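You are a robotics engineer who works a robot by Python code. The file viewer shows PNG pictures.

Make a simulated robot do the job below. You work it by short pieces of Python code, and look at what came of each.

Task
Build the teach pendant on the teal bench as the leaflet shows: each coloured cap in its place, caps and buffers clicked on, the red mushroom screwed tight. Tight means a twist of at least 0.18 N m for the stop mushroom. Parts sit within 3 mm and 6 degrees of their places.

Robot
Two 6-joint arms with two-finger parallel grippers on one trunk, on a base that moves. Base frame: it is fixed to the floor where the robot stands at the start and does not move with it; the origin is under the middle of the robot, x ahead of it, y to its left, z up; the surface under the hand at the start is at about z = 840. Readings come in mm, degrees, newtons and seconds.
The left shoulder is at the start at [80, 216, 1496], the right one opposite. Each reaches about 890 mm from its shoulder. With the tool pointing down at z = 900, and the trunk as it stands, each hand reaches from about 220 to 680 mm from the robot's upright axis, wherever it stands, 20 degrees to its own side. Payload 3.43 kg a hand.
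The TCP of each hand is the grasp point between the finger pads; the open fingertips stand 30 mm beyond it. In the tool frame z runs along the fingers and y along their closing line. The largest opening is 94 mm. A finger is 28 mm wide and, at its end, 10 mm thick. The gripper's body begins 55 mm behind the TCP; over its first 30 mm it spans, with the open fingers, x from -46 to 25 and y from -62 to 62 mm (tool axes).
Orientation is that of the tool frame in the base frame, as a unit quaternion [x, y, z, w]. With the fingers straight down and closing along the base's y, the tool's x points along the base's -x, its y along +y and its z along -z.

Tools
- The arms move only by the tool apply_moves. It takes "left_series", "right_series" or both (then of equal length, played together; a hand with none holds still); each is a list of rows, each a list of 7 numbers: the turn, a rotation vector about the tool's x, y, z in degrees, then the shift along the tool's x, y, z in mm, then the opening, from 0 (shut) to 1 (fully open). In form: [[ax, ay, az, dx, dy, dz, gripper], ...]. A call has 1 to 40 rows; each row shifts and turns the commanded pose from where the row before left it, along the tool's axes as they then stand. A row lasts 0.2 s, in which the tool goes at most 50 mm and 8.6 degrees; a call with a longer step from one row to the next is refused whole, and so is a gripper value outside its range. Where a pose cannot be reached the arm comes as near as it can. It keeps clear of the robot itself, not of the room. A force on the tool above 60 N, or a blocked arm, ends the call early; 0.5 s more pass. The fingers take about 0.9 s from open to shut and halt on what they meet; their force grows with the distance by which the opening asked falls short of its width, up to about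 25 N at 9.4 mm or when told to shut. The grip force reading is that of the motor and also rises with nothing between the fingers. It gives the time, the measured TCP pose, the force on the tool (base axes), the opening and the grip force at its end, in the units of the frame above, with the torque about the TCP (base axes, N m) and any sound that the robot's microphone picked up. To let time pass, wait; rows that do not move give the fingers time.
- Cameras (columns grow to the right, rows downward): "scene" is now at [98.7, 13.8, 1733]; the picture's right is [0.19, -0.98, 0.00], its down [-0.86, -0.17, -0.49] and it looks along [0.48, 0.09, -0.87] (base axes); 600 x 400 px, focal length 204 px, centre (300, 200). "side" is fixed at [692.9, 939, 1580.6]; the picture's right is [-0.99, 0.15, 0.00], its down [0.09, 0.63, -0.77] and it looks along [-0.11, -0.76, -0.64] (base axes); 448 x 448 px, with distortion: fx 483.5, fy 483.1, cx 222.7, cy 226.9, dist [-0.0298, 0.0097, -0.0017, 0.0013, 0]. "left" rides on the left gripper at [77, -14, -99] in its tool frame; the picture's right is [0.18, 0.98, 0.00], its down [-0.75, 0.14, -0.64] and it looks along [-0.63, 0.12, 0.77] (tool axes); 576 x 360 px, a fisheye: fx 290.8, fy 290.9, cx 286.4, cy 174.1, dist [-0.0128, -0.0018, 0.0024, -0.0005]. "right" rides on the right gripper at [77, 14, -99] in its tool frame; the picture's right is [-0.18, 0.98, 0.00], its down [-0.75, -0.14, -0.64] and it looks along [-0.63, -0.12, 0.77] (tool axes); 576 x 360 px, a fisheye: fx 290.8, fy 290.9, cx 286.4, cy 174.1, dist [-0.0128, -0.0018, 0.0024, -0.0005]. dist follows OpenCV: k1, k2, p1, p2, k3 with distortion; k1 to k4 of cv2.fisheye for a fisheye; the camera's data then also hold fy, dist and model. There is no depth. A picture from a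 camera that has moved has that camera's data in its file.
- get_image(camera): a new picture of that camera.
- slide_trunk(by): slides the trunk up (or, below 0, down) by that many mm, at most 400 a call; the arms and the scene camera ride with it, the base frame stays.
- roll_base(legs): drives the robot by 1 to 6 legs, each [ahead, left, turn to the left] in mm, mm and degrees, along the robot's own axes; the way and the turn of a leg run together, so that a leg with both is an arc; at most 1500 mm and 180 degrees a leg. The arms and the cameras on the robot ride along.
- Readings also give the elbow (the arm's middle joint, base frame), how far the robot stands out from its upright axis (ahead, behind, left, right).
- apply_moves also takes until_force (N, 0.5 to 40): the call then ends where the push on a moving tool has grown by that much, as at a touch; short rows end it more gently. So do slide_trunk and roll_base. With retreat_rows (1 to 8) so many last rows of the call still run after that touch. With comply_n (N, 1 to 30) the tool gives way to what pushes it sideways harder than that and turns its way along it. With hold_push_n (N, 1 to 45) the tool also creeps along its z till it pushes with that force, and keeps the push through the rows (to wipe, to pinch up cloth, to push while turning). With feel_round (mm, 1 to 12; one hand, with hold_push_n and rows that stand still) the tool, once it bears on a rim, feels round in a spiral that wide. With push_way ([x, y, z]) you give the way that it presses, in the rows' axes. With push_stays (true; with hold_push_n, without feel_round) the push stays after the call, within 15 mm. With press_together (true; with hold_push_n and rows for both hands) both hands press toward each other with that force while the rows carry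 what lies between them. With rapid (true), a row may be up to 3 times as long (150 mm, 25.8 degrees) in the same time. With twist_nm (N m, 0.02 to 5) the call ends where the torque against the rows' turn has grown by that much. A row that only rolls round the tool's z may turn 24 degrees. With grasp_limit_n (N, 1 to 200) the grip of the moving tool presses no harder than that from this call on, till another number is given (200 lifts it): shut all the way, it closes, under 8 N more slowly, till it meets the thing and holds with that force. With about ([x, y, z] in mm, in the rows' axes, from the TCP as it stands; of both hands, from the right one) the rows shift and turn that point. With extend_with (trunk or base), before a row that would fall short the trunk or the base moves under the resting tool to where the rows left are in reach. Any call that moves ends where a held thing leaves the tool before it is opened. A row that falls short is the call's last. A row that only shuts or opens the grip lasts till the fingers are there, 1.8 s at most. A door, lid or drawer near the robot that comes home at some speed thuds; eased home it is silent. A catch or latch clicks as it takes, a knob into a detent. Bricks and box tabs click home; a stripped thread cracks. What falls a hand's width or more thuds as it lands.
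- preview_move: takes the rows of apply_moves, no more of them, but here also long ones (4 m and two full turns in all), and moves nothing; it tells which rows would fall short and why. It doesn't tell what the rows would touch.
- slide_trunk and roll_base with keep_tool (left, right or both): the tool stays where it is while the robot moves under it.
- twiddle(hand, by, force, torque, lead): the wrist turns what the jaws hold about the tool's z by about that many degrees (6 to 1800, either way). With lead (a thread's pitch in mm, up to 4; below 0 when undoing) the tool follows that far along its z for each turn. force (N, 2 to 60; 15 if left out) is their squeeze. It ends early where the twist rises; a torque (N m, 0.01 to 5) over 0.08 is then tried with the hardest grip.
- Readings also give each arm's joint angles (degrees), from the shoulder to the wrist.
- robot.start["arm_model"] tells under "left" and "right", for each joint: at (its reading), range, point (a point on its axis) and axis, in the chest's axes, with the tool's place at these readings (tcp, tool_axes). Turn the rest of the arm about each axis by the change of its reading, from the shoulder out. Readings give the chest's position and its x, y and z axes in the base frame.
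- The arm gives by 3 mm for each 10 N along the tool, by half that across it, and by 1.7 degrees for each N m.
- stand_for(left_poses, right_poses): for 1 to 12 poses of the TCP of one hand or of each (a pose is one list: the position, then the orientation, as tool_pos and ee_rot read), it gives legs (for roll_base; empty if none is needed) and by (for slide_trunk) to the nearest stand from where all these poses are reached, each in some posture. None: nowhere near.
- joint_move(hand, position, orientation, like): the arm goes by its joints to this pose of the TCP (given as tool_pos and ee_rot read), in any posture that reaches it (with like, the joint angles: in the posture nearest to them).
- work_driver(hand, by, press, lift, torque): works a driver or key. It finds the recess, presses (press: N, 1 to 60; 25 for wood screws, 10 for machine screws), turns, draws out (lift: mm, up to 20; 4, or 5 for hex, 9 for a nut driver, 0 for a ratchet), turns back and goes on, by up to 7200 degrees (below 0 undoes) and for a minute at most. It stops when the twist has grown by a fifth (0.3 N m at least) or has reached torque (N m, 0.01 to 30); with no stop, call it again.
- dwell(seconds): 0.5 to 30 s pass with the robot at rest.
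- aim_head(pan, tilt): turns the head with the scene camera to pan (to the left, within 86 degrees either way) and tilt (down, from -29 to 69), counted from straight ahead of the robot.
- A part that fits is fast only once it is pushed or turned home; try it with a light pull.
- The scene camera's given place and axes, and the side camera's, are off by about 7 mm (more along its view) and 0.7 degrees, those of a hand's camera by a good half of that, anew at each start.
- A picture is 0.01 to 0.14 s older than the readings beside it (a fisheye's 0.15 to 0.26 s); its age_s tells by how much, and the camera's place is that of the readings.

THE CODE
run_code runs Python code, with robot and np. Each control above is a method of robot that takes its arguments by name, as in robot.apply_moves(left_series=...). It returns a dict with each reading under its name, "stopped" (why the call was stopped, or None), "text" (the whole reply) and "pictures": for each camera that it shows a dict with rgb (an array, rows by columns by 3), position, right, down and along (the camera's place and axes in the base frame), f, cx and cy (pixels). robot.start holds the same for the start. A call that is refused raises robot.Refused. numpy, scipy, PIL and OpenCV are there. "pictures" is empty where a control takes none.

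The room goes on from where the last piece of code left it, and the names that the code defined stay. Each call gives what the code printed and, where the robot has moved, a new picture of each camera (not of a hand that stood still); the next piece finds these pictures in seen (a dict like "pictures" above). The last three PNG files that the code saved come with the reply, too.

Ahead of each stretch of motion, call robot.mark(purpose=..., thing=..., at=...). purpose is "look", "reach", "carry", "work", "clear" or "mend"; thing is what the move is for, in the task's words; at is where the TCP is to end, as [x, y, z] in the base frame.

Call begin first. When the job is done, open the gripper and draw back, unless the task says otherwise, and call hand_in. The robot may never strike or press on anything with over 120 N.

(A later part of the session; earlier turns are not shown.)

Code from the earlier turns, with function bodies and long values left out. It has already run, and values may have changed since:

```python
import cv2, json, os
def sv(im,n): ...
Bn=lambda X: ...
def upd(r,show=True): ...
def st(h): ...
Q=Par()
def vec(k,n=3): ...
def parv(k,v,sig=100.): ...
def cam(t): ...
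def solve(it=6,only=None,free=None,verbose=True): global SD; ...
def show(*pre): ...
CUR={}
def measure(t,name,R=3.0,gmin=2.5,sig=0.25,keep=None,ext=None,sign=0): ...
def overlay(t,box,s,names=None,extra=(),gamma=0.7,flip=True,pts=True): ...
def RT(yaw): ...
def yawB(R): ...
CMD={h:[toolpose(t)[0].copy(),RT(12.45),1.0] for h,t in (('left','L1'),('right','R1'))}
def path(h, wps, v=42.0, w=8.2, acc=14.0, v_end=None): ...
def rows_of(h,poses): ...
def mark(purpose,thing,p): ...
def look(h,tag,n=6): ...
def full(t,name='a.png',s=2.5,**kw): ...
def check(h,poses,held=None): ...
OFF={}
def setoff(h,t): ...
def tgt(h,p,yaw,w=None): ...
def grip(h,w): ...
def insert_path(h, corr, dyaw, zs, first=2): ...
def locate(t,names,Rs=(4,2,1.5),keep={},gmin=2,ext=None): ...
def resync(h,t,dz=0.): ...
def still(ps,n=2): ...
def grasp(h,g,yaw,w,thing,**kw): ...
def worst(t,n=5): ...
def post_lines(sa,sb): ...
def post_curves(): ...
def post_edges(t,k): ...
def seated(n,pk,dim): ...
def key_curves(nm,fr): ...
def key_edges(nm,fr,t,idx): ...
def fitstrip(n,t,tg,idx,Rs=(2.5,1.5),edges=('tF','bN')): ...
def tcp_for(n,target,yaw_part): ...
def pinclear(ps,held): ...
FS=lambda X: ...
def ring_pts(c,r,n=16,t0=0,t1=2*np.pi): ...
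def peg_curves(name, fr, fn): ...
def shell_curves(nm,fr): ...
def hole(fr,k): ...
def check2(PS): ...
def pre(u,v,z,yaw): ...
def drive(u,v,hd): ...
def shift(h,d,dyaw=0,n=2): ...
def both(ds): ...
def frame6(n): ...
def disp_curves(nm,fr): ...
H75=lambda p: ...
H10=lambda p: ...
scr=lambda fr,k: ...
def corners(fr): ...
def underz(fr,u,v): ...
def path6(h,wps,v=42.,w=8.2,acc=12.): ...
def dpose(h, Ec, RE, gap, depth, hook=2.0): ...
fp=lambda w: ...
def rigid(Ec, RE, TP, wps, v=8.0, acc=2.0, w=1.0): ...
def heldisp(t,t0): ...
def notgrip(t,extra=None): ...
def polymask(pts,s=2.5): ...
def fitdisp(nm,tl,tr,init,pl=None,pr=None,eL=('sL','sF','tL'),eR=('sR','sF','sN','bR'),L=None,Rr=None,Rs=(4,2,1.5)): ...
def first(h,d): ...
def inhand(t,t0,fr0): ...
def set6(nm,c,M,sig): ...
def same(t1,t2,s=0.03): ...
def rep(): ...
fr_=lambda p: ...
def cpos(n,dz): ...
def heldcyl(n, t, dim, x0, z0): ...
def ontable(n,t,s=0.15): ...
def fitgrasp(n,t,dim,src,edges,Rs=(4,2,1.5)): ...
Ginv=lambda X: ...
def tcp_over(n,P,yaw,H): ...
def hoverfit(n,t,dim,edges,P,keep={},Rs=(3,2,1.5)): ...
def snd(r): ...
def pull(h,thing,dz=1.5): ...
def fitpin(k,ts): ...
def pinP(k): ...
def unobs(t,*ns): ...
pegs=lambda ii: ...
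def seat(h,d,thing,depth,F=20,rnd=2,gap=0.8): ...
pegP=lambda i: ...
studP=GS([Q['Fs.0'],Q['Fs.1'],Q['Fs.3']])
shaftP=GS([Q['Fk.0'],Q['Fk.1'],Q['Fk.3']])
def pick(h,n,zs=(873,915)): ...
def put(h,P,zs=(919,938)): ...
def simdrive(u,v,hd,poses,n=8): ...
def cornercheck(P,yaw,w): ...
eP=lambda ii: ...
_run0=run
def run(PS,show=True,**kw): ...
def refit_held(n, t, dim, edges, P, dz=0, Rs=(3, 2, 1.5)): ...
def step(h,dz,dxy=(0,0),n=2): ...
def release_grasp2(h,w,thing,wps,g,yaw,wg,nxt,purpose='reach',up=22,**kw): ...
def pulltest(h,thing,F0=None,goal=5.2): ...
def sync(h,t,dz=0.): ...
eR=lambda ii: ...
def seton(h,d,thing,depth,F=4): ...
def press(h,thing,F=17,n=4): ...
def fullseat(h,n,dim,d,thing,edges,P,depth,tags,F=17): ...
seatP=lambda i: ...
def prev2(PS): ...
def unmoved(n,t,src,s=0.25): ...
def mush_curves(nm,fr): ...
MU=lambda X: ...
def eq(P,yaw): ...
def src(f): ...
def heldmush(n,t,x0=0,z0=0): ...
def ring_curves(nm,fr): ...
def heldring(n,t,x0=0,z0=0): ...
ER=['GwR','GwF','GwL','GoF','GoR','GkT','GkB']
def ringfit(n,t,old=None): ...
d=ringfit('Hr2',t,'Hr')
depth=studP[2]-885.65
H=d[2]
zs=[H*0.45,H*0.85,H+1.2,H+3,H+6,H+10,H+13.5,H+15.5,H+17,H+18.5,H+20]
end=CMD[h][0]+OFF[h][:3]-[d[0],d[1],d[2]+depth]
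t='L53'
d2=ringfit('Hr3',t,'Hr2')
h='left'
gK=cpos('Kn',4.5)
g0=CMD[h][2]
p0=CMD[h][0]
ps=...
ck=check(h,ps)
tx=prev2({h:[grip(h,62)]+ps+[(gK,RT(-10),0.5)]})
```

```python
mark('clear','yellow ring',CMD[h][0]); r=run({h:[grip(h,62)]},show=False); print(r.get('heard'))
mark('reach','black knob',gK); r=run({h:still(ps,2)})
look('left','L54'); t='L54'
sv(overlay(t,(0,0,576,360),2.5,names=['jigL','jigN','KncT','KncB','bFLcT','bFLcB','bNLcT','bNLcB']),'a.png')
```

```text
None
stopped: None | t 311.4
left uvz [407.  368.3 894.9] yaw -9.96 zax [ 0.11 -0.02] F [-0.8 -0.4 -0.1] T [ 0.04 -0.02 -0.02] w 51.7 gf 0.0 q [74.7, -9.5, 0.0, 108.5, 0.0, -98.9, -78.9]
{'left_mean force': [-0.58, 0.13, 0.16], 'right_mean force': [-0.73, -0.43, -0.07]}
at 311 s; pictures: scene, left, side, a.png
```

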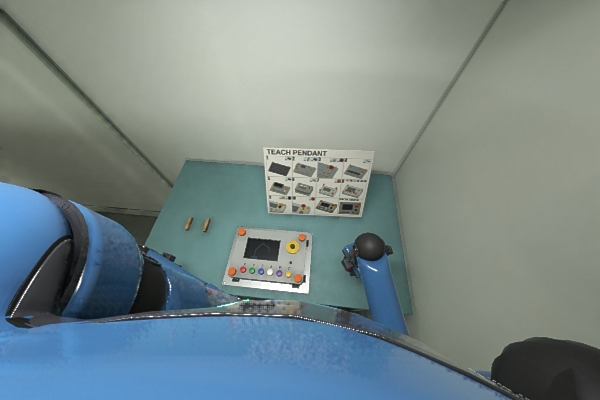

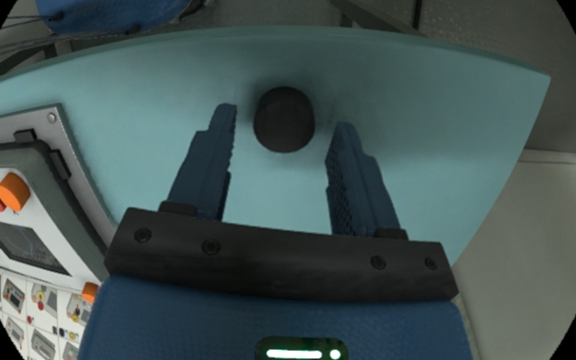

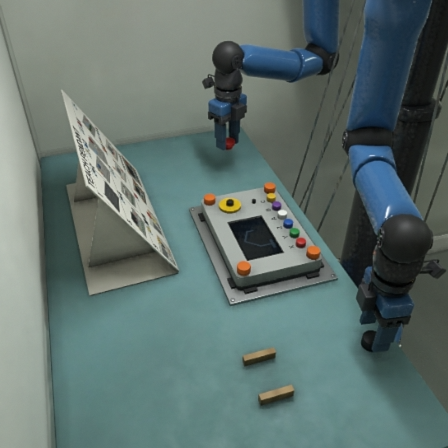

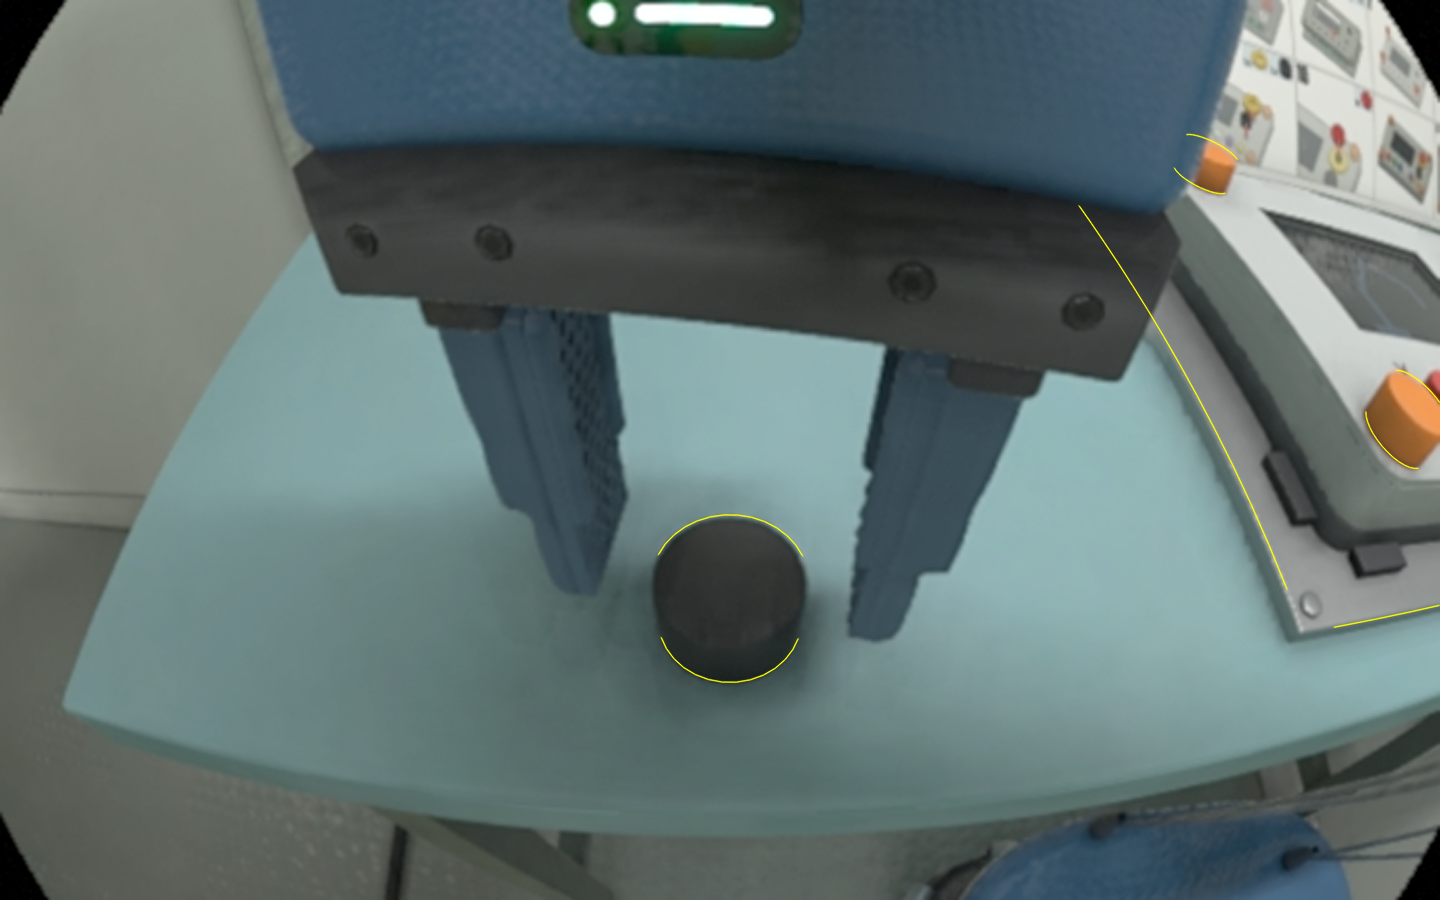

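```python
t='L54'
locate(t,['jigL','jigN','KncT','KncB','GwL','GwN','GwF'],Rs=(3,2,1.5)); worst(t,9)
solve(6,only=lambda k:k[0]==t or k[1].startswith('Kn'),free=lambda p:p.startswith(('d'+t+'.','Kn.')),verbose=False); show('Kn'); print(vec('d'+t,6).round(2),setoff('left',t).round(2))
sv(overlay(t,(235,70,335,170),9,names=[],gamma=0.45),'a.png')
c=cam('L52'); im=c['rgb'][150:300,400:540][::-1,::-1].astype(np.uint8); sv(cv2.resize(im,None,fx=7,fy=7,interpolation=cv2.INTER_CUBIC),'b.png')
c=cam('L46'); im=c['rgb'][160:360,440:576][::-1,::-1].astype(np.uint8); sv(cv2.resize(im,None,fx=6,fy=6,interpolation=cv2.INTER_CUBIC),'c.png')
```

```text
[(0.52, 'GwF'), (0.37, 'GwL'), (0.29, 'jigN'), (0.24, 'KncT'), (0.13, 'jigL'), (0.13, 'KncB'), (0.07, 'GwN')]
Kn.0=407.52(0.05) Kn.1=368.01(0.05)
[-0.31 -0.18  1.31  0.02 -0.02 -0.1 ] [-1.4  -0.22  3.54 -0.07]
at 311 s; pictures: a.png, b.png, c.png
```

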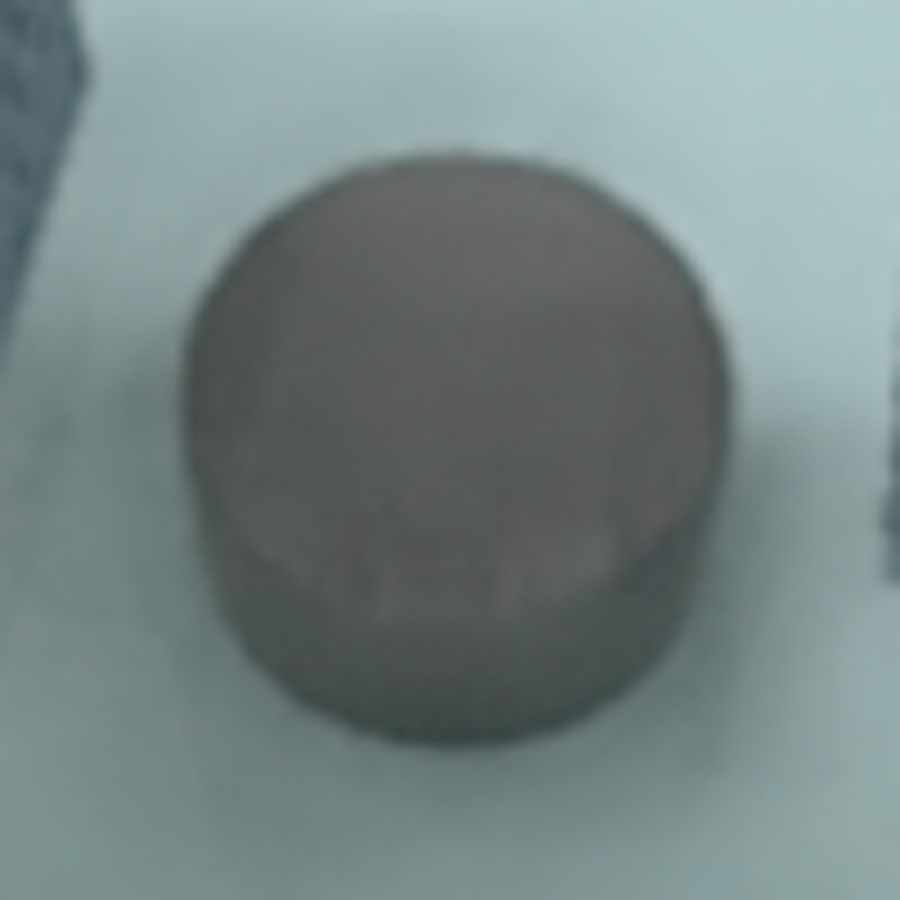

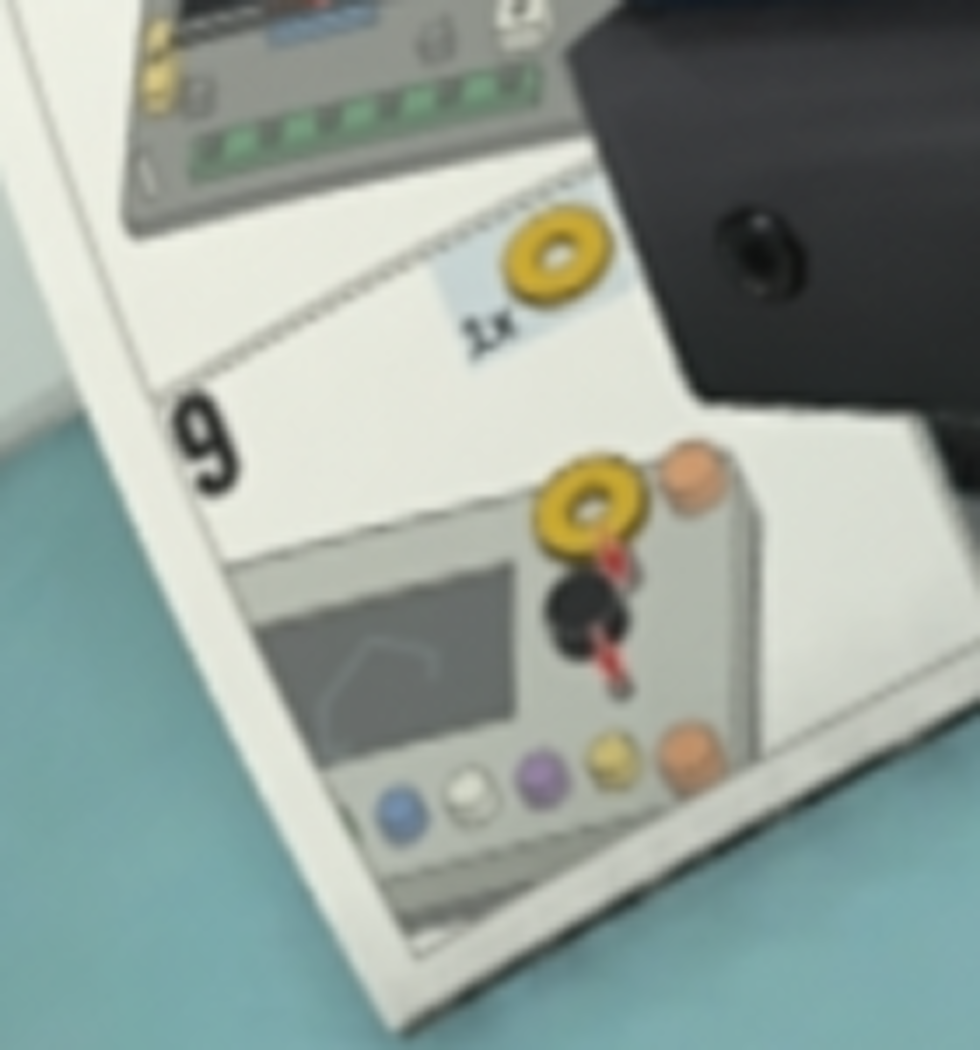

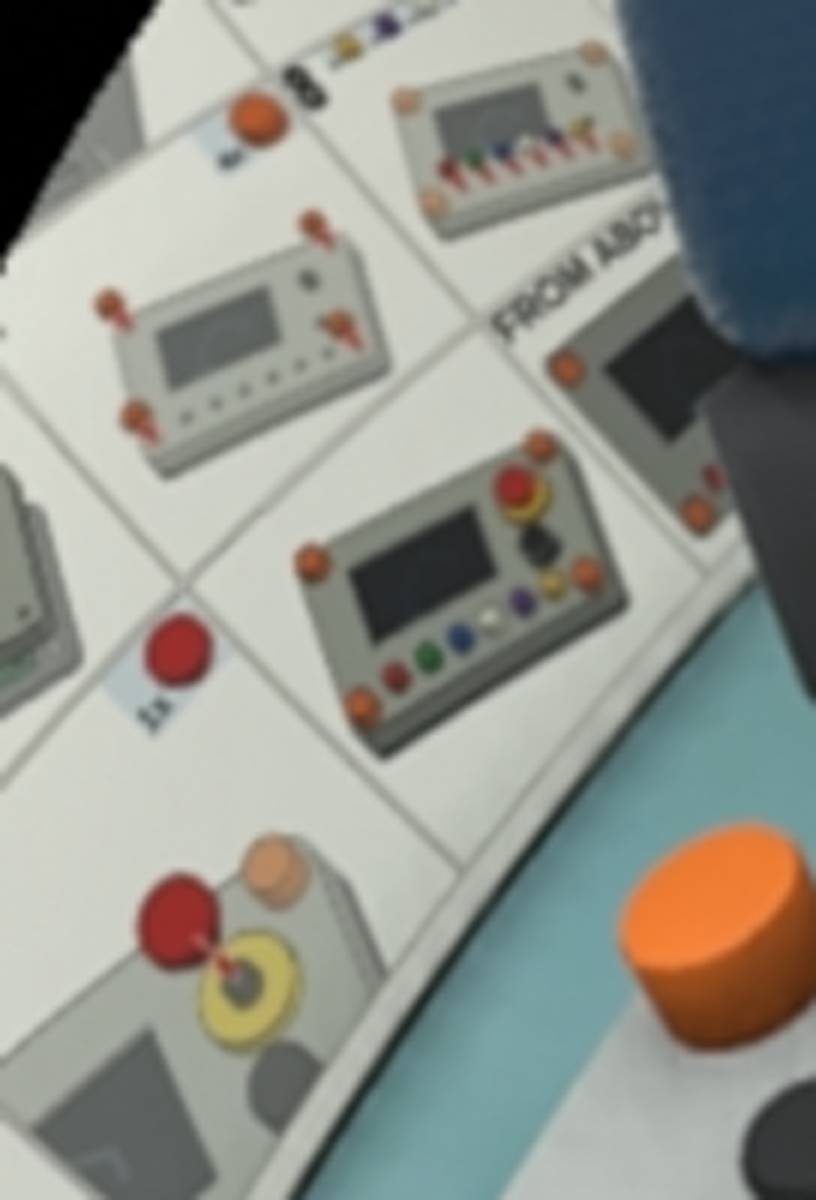

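```python
h='left'; gK=cpos('Kn',5.0)
r=grasp(h,gK,-10,52,'black knob')
look('left','L55'); t='L55'
for i in range(6): Q[f'd{t}.{i}']=Q[f'dL54.{i}']
fitgrasp('Hk',t,'knd','Kn',['jigL','jigN','GwL','GwN','GwF'],Rs=(3,2,1.5)); unmoved('Hk',t,'Kn')
```

```text
3 {'leaf': 352, 'wallR': 540, 'wallF': 520, 'other': 296, 'tipz': 841, 'arm': 18}
stopped: None | t 313.4
left uvz [408.  368.6 872.9] yaw -9.96 zax [0.02 0.11] F [-0.3  1.2  0.4] T [-0.01 -0.01  0.03] w 34.6 gf 24.5 q [74.5, -9.4, 0.0, 104.4, 0.0, -94.8, -78.8]
{'left_mean force': [0.38, -0.04, 0.17], 'right_mean force': [0.38, -0.11, 0.14]}
Hk.0=0.67(0.18) Hk.1=0.01(0.12) Hk.2=33.78(0.25) Hk.3=0.00(0.00) Hk.4=-0.06(0.26) Hk.5=0.01(0.26)
[(0.32, 'GwF'), (0.29, 'GwL'), (0.17, 'jigL'), (0.13, 'HkL55cT'), (0.12, 'GwN')]
tool [406.65 368.24 873.46] [-1.12 -0.63  0.19 -0.03 -0.02  0.01] off [-2.27  0.    2.32 -0.03]
Hk.0=0.52(0.18) Hk.1=0.01(0.12) Hk.2=33.93(0.25) Hk.3=0.00(0.00) Hk.4=-0.10(0.26) Hk.5=-0.05(0.26)
at 313 s; pictures: scene, left, side, a.png
```

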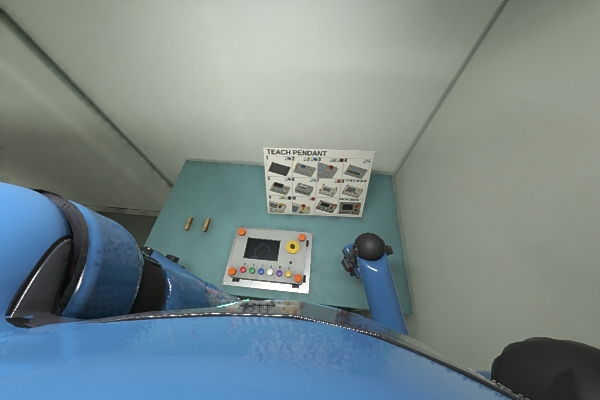

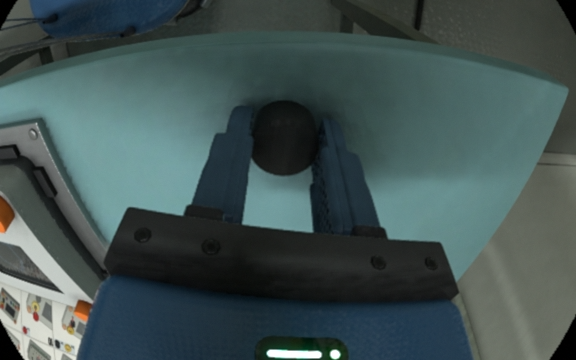

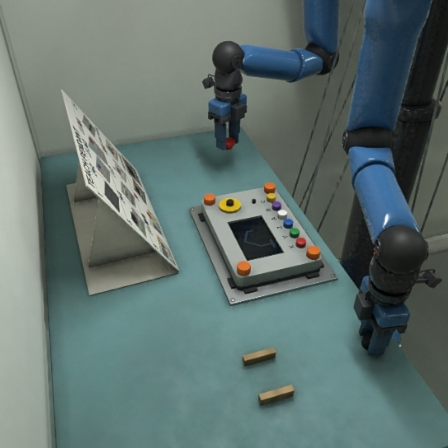

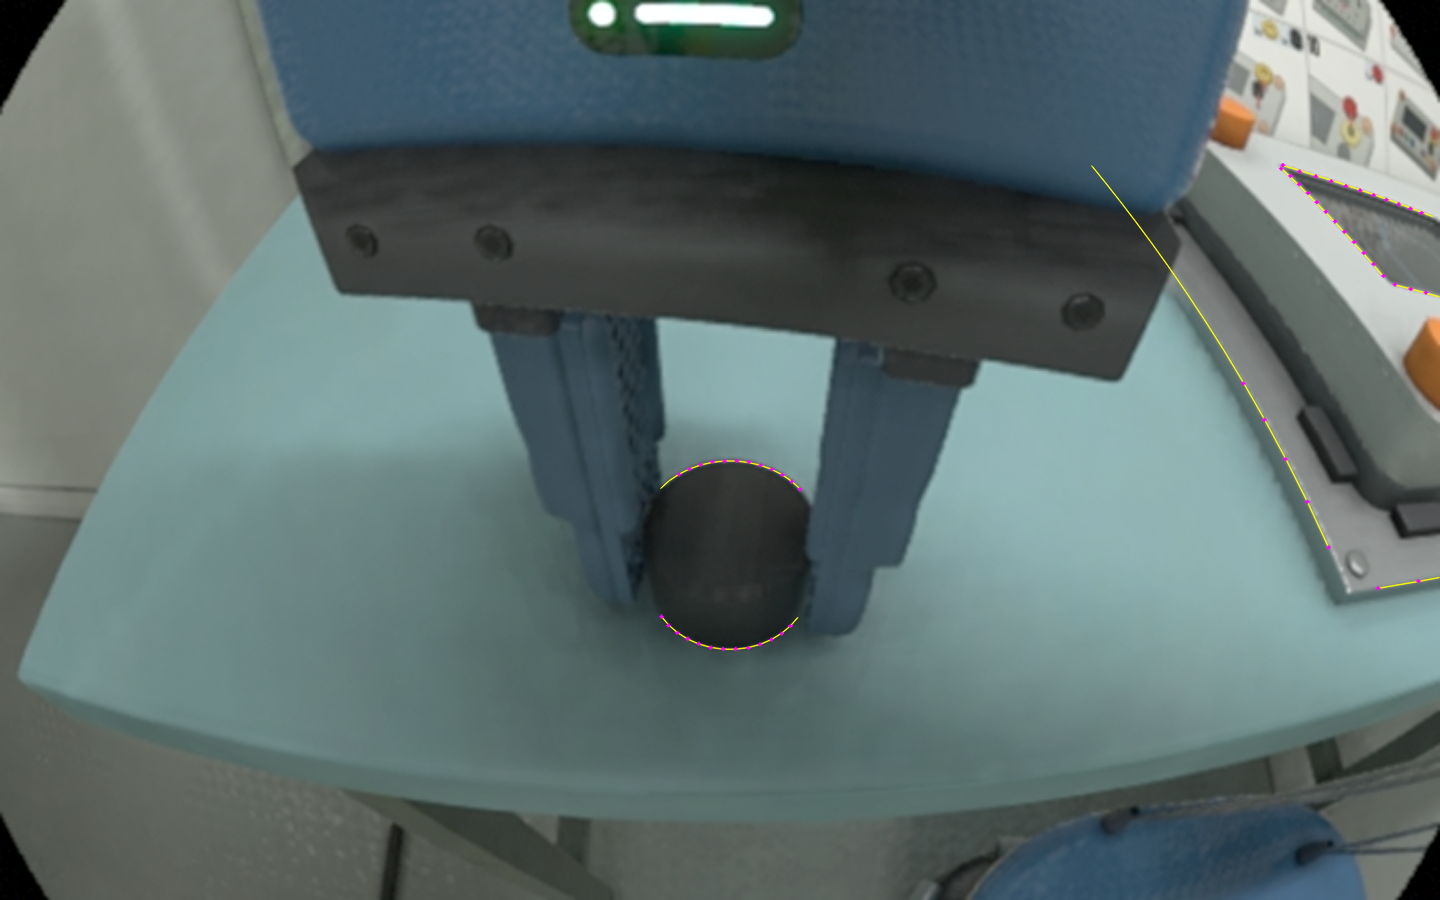

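```python
h='left'; OFF[h]=np.array([0.,0.3,0.3,0])
T=tcp_over('Hk',shaftP,-10,4.5); print(T)
ps=path(h,[tgt(h,[411,367,898],-10),tgt(h,[468,338,936],-10),tgt(h,[540,235,950],-10),tgt(h,[548,100,952],-10),tgt(h,[500,-25,951],-10),tgt(h,T+[0,0,9],-10),tgt(h,T,-10)],v=44,acc=11)
ck=check(h,ps); print(len(ps),ck,[np.r_[p,yawB(R)].round(0).tolist() for p,R,g in ps]); tx=prev2({h:ps}); print(tx[:300])
assert ck['other']>20 and 'short' not in tx
mark('carry','black knob',T); r=run({h:still(ps,2)})
look('left','L56'); t='L56'
sv(overlay(t,(0,0,576,360),2.5,names=['jigN','jigR','GoF','GoR','GwN','GwR','GwF','GsT','c5cT','c5cB','c4cT','c4cB','bFRcT','bFRcB','bNRcT','bNRcB']),'a.png')
```

```text
[485.39169978 -51.59326443 932.59185381]
16 {'leaf': 166, 'wallR': 391, 'wallF': 381, 'other': 77, 'tipz': 852, 'arm': 17} [[409.0, 368.0, 882.0, -10.0], [412.0, 366.0, 902.0, -10.0], [435.0, 356.0, 922.0, -10.0], [469.0, 337.0, 936.0, -10.0], [499.0, 309.0, 943.0, -10.0], [524.0, 276.0, 947.0, -10.0], [540.0, 237.0, 950.0, -10.0], [544.0, 195.0, 951.0, -10.0], [547.0, 153.0, 951.0, -10.0], [548.0, 111.0, 952.0, -10.0], [544.0, 70.0, 952.0, -10.0], [529.0, 31.0, 951.0, -10.0], [509.0, -7.0, 951.0, -10.0], [495.0, -35.0, 950.0, -10.0], [486.0, -52.0, 943.0, -10.0], [485.0, -52.0, 932.0, -10.0]]
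every row is in reach
stopped: None | t 317.1
left uvz [483.5 -51.8 933.1] yaw -9.96 zax [0. 0.] F [ 0.2 -0.2 -1. ] T [-0.02  0.    0.04] w 34.6 gf 25.1 q [-32.5, -19.0, 0.0, 123.0, -0.1, -104.1, 28.2]
{'left_mean force': [0.64, 0.05, -0.51], 'right_mean force': [0.1, 0.61, -0.22]}
at 317 s; pictures: scene, left, side, a.png
```

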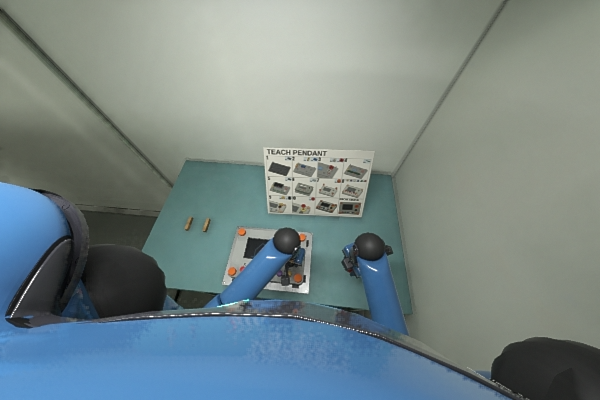

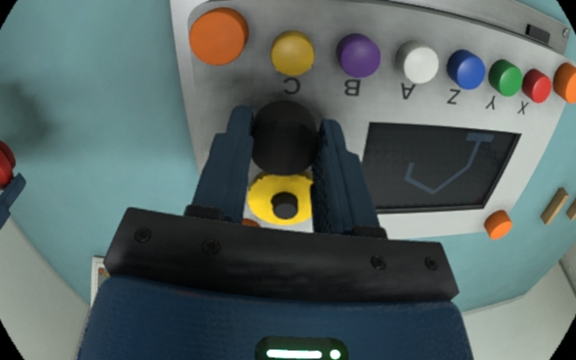

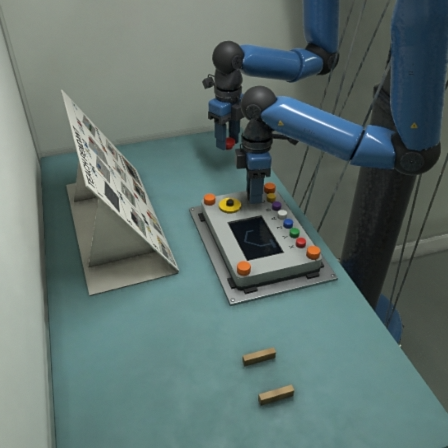

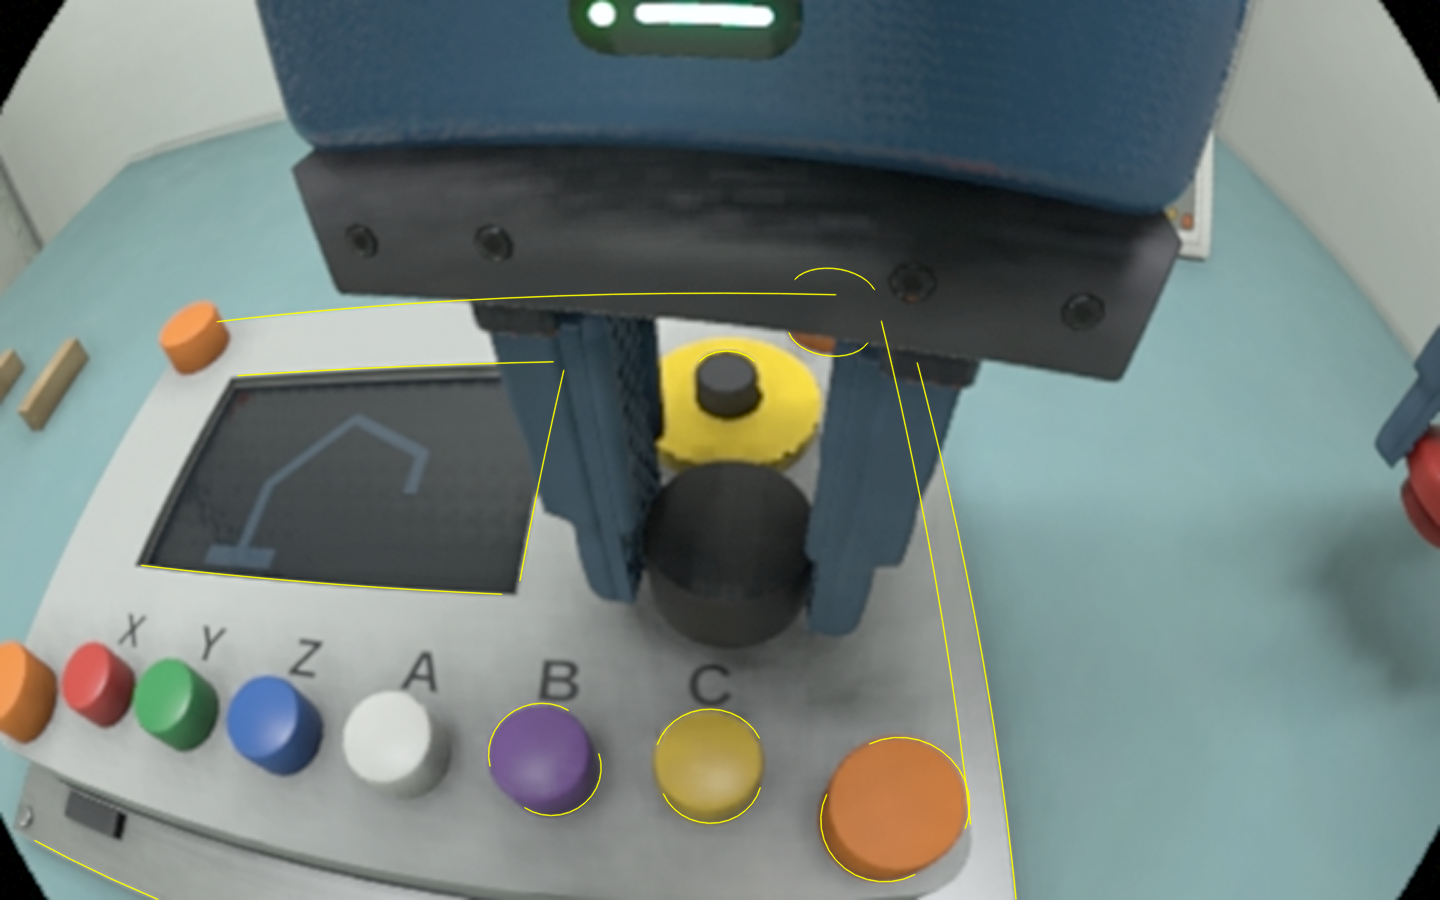

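```python
EK=['GwN','GwF','GwL','GoF','GsT','c5cT','c4cT','c4cB','c3cB','c2cT','c2cB','jigN','jigR']
d=hoverfit('Hk','L56','knd',EK,lambda:shaftP,Rs=(3,2,1.5)); worst('L56',16)
sv(overlay('L56',(235,80,335,190),9),'b.png')
```

```text
[(0.5, 'c3cB'), (0.45, 'GwL'), (0.44, 'HkL56cT'), (0.37, 'c5cT'), (0.32, 'GsT')]
in hand [ 0.48  0.03 33.91] was [ 0.52  0.01 33.93] | view [ 0.27 -0.2   0.36  0.05  0.01  0.08]
offset [-1.54 -0.74  5.22] tilt [-0.06  0.02] off [-1.58 -0.51  1.    0.13]
[(0.5, 'c3cB'), (0.45, 'GwL'), (0.44, 'HkL56cT'), (0.37, 'c5cT'), (0.32, 'GsT'), (0.28, 'GwN'), (0.27, 'GoF'), (0.26, 'c4cT'), (0.25, 'c2cT'), (0.25, 'c2cB'), (0.2, 'c4cB'), (0.16, 'GwF'), (0.14, 'jigR'), (0.08, 'HkL56cB')]
at 317 s; pictures: a.png, b.png
```

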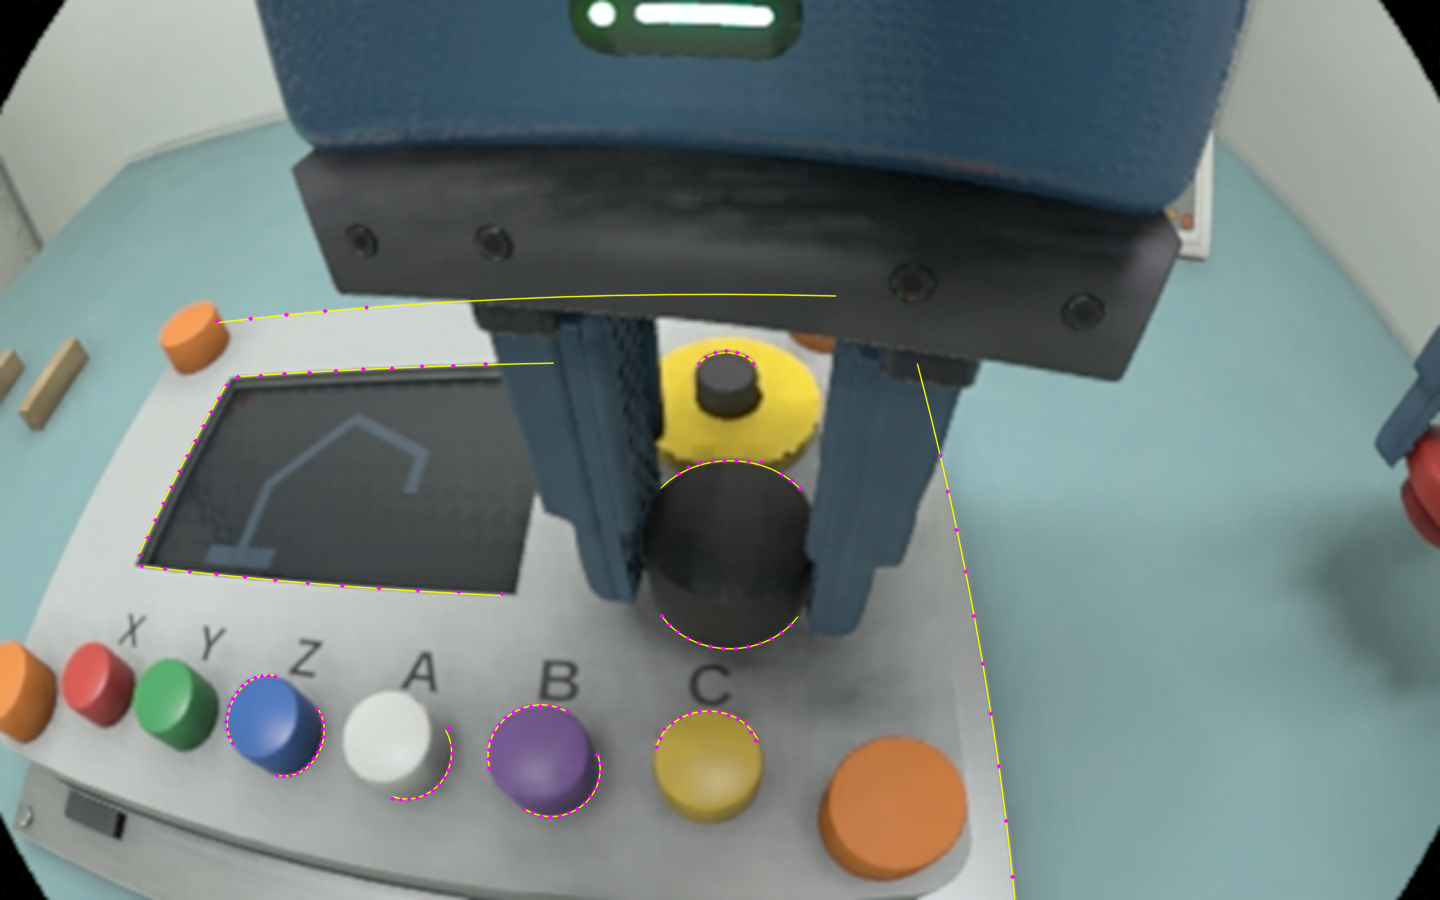

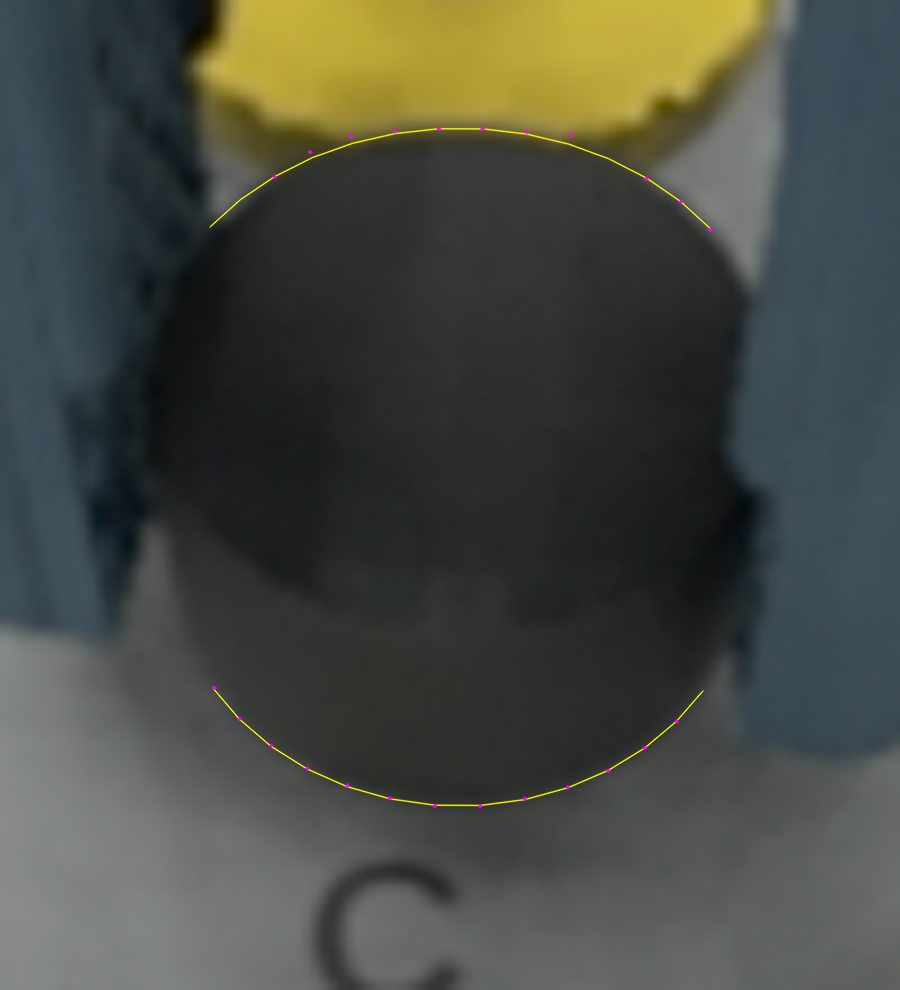

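```python
h='left'; depthK=shaftP[2]-885.62; seatK=lambda:shaftP-[0,0,depthK]
r=seton(h,d*np.array([0.9,1,1]),'black knob',depthK); print(r.get('heard'))
look(h,'L57'); t='L57'
for i in range(6): Q[f'd{t}.{i}']=Q[f'dL56.{i}']
d2=hoverfit('Hk',t,'knd',EK,seatK)
```

```text
stopped: stopped in row 10 (left hand): the force on the tool changed by as much as was asked; the commanded pose now lies on the row's line, as far along as the tool got | t 319.6
left uvz [485.  -51.8 919.9] yaw -9.96 zax [0. 0.] F [-0.3  0.8 -2.3] T [-0.02  0.04 -0.03] w 34.6 gf 25.1 q [-32.1, -19.2, 0.0, 120.9, -0.1, -101.7, 27.8]
{'heard': 'snap'}
stopped at commanded 10.5 past the rim
snap
[(0.45, 'HkL57cT'), (0.41, 'HkL57cB'), (0.4, 'c5cT'), (0.36, 'GwN'), (0.31, 'c2cT')]
in hand [ 0.48  0.01 33.87] was [ 0.48  0.03 33.91] | view [ 0.14  0.81  0.12  0.07 -0.09  0.07]
offset [-0.31  0.34  0.65] tilt [-0.18  0.03] off [-0.03  0.47  0.24  0.1 ]
at 320 s; pictures: scene, left, side, a.png
```

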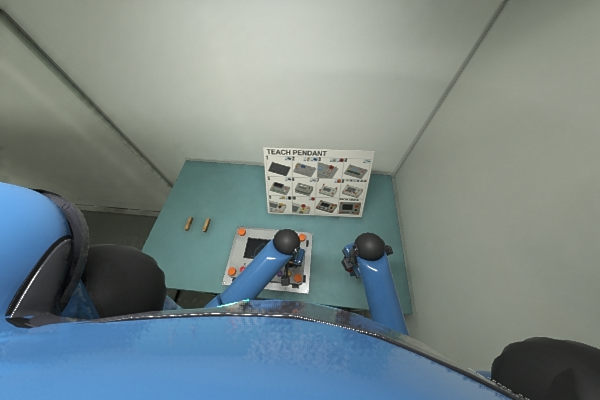

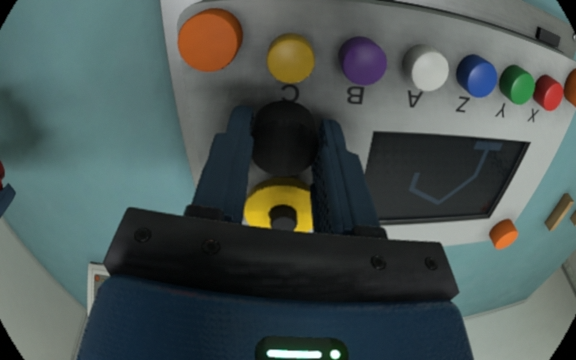

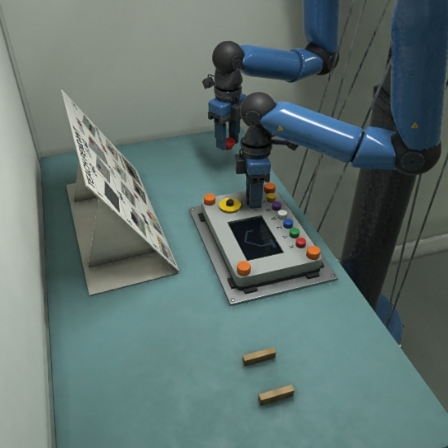

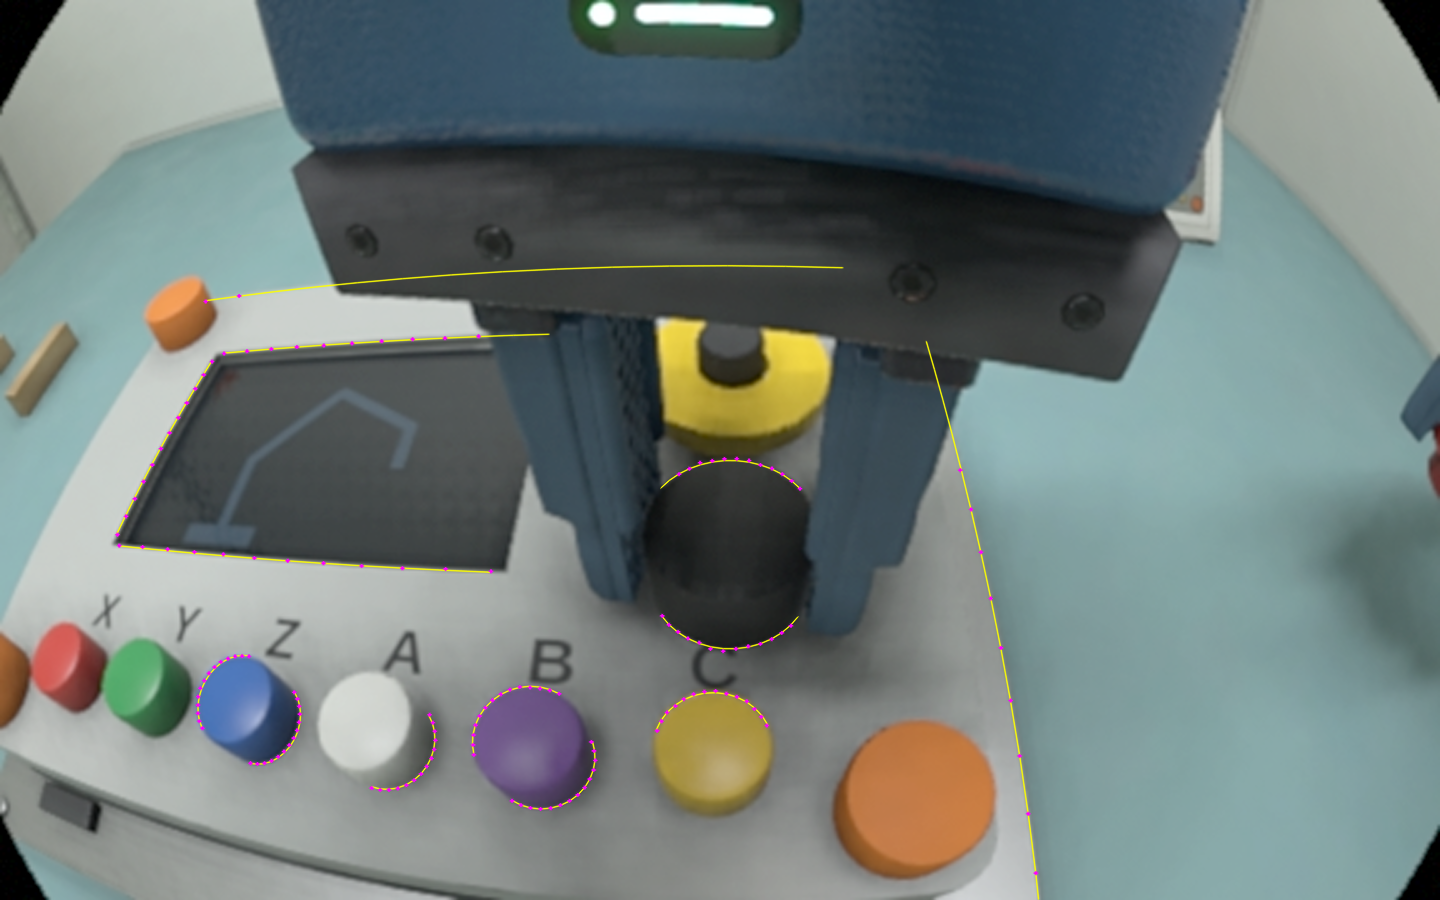

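```python
h='left'; r=press(h,'black knob',15); print(r.get('heard'))
ok=pulltest(h,'black knob',Bn(r[h+'_contact_force'])); print('holds',ok)
look(h,'L58'); t='L58'
for i in range(6): Q[f'd{t}.{i}']=Q[f'dL57.{i}']
d2=refit_held('Hk',t,'knd',EK,seatK); st(h)
```

```text
stopped: None | t 320.6
left uvz [485.2 -51.7 919.7] yaw -10.07 zax [ 0.11 -0.02] F [-2.3  3.2 16.2] T [-0.04  0.07 -0.03] w 34.6 gf 24.9 q [-31.9, -19.1, 0.0, 120.6, -0.2, -101.6, 27.6]
{'left_mean force': [-2.14, 1.98, 13.9], 'right_mean force': [0.39, -0.32, 0.08]}
None
step 7.379310344827586 F [-0.9  0.  -3.2] mean [-0.5 -0.7 -2.6] None None
step 0.8931034482758622 F [-0.4 -0.1 -6.1] mean [-0.8 -0.  -5.1] None None
holds True
[(0.45, 'c5cT'), (0.43, 'HkL58cB'), (0.38, 'c4cT'), (0.35, 'jigR'), (0.34, 'HkL58cT')]
in hand [ 0.59  0.   33.57] was [ 0.48  0.01 33.87] | view [-0.35  0.22  0.33  0.15 -0.1   0.07]
offset [-0.21  0.55  0.3 ] tilt [-0.31 -0.03] off [ 0.23  0.17 -8.48 -0.03]
left uvz [486.1 -51.4 919.1] yaw -10.07 zax [0. 0.] F [-0.4 -0.1 -6.1] T [-0.17 -0.03 -0.01] w 34.6 gf 25.1 q [-31.7, -19.3, 0.0, 121.0, 0.0, -101.6, 27.4]
at 322 s; pictures: scene, side, a.png
```

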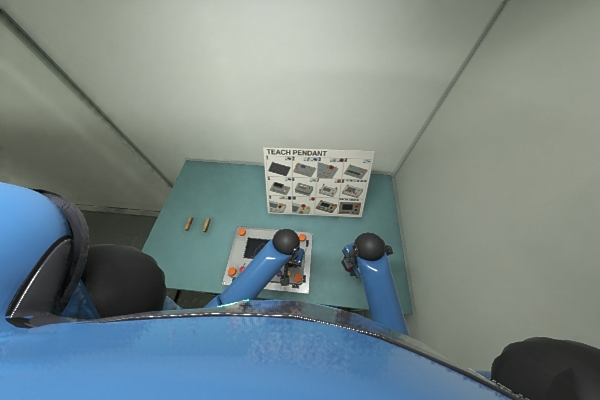

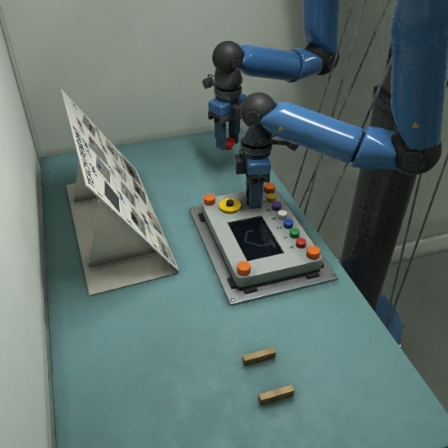

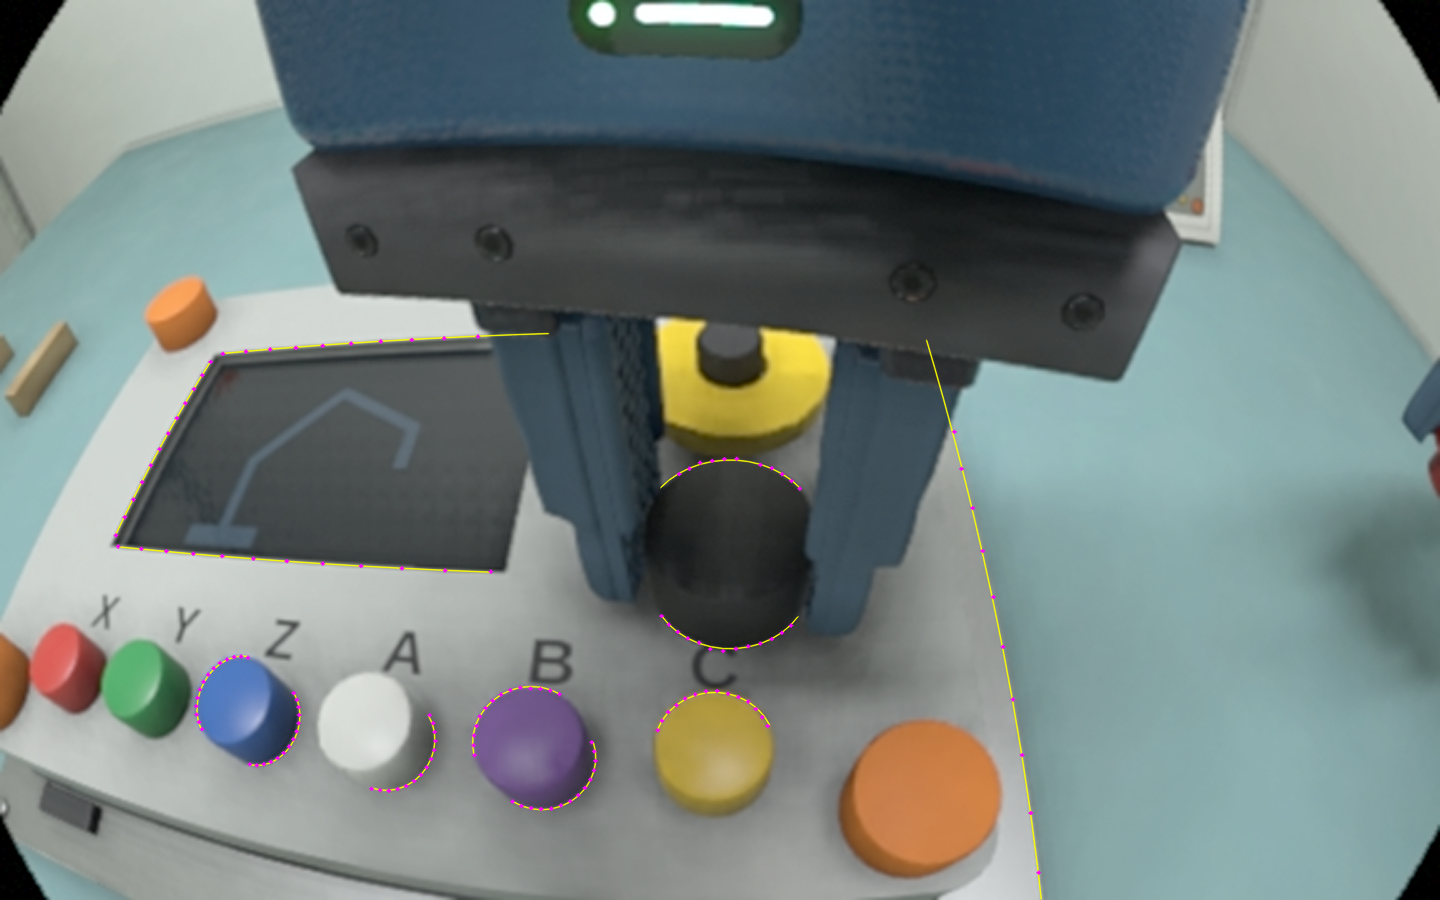

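```python
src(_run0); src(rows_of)
h='left'; resync(h,'L58',2.0)
g0=CMD[h][2]; CMD[h][2]=46/94; p0=CMD[h][0]
psL=path(h,[(p0[0],p0[1],p0[2]+16,-10,46),(p0[0]+6,p0[1]+20,955,-11,46),(520,90,975,-19,50),(530,195,980,-25,50)],v=44,acc=11); CMD[h][2]=g0
print(len(psL),check(h,psL),[np.r_[p,yawB(R)].round(0).tolist() for p,R,g in psL]); print(prev2({h:[grip(h,46)]+psL})[:300])
print(CMD['right'],OFF['right']); st('right')
```

```text
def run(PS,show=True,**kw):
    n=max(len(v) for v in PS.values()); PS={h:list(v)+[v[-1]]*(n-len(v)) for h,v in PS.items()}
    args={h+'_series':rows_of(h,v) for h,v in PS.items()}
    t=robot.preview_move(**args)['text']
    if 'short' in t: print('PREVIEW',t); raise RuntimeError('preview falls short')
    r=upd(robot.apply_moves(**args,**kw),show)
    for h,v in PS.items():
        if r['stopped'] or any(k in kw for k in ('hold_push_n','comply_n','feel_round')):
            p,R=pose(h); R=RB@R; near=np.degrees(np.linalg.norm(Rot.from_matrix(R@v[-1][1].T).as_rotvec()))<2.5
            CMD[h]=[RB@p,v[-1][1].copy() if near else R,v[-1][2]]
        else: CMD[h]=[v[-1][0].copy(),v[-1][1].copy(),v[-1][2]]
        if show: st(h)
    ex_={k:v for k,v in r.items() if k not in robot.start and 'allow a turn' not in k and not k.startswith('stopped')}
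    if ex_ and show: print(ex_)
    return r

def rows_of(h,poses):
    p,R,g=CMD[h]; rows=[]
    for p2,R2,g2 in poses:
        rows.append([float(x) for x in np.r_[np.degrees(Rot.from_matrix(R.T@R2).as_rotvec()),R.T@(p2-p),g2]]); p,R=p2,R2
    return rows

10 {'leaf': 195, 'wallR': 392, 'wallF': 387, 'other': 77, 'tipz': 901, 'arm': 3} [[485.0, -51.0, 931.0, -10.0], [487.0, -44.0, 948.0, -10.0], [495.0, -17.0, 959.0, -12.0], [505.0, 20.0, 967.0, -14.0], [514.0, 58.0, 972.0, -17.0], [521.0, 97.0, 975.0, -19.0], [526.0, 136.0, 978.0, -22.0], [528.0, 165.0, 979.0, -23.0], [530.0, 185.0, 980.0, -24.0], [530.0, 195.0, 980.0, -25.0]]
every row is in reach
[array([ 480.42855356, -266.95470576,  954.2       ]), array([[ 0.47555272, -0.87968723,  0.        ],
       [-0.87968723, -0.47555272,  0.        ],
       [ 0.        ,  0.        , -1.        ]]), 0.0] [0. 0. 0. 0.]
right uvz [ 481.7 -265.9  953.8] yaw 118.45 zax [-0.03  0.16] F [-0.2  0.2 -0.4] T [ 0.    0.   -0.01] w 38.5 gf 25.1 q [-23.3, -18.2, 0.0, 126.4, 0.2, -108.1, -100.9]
at 322 s; pictures: scene, side
```

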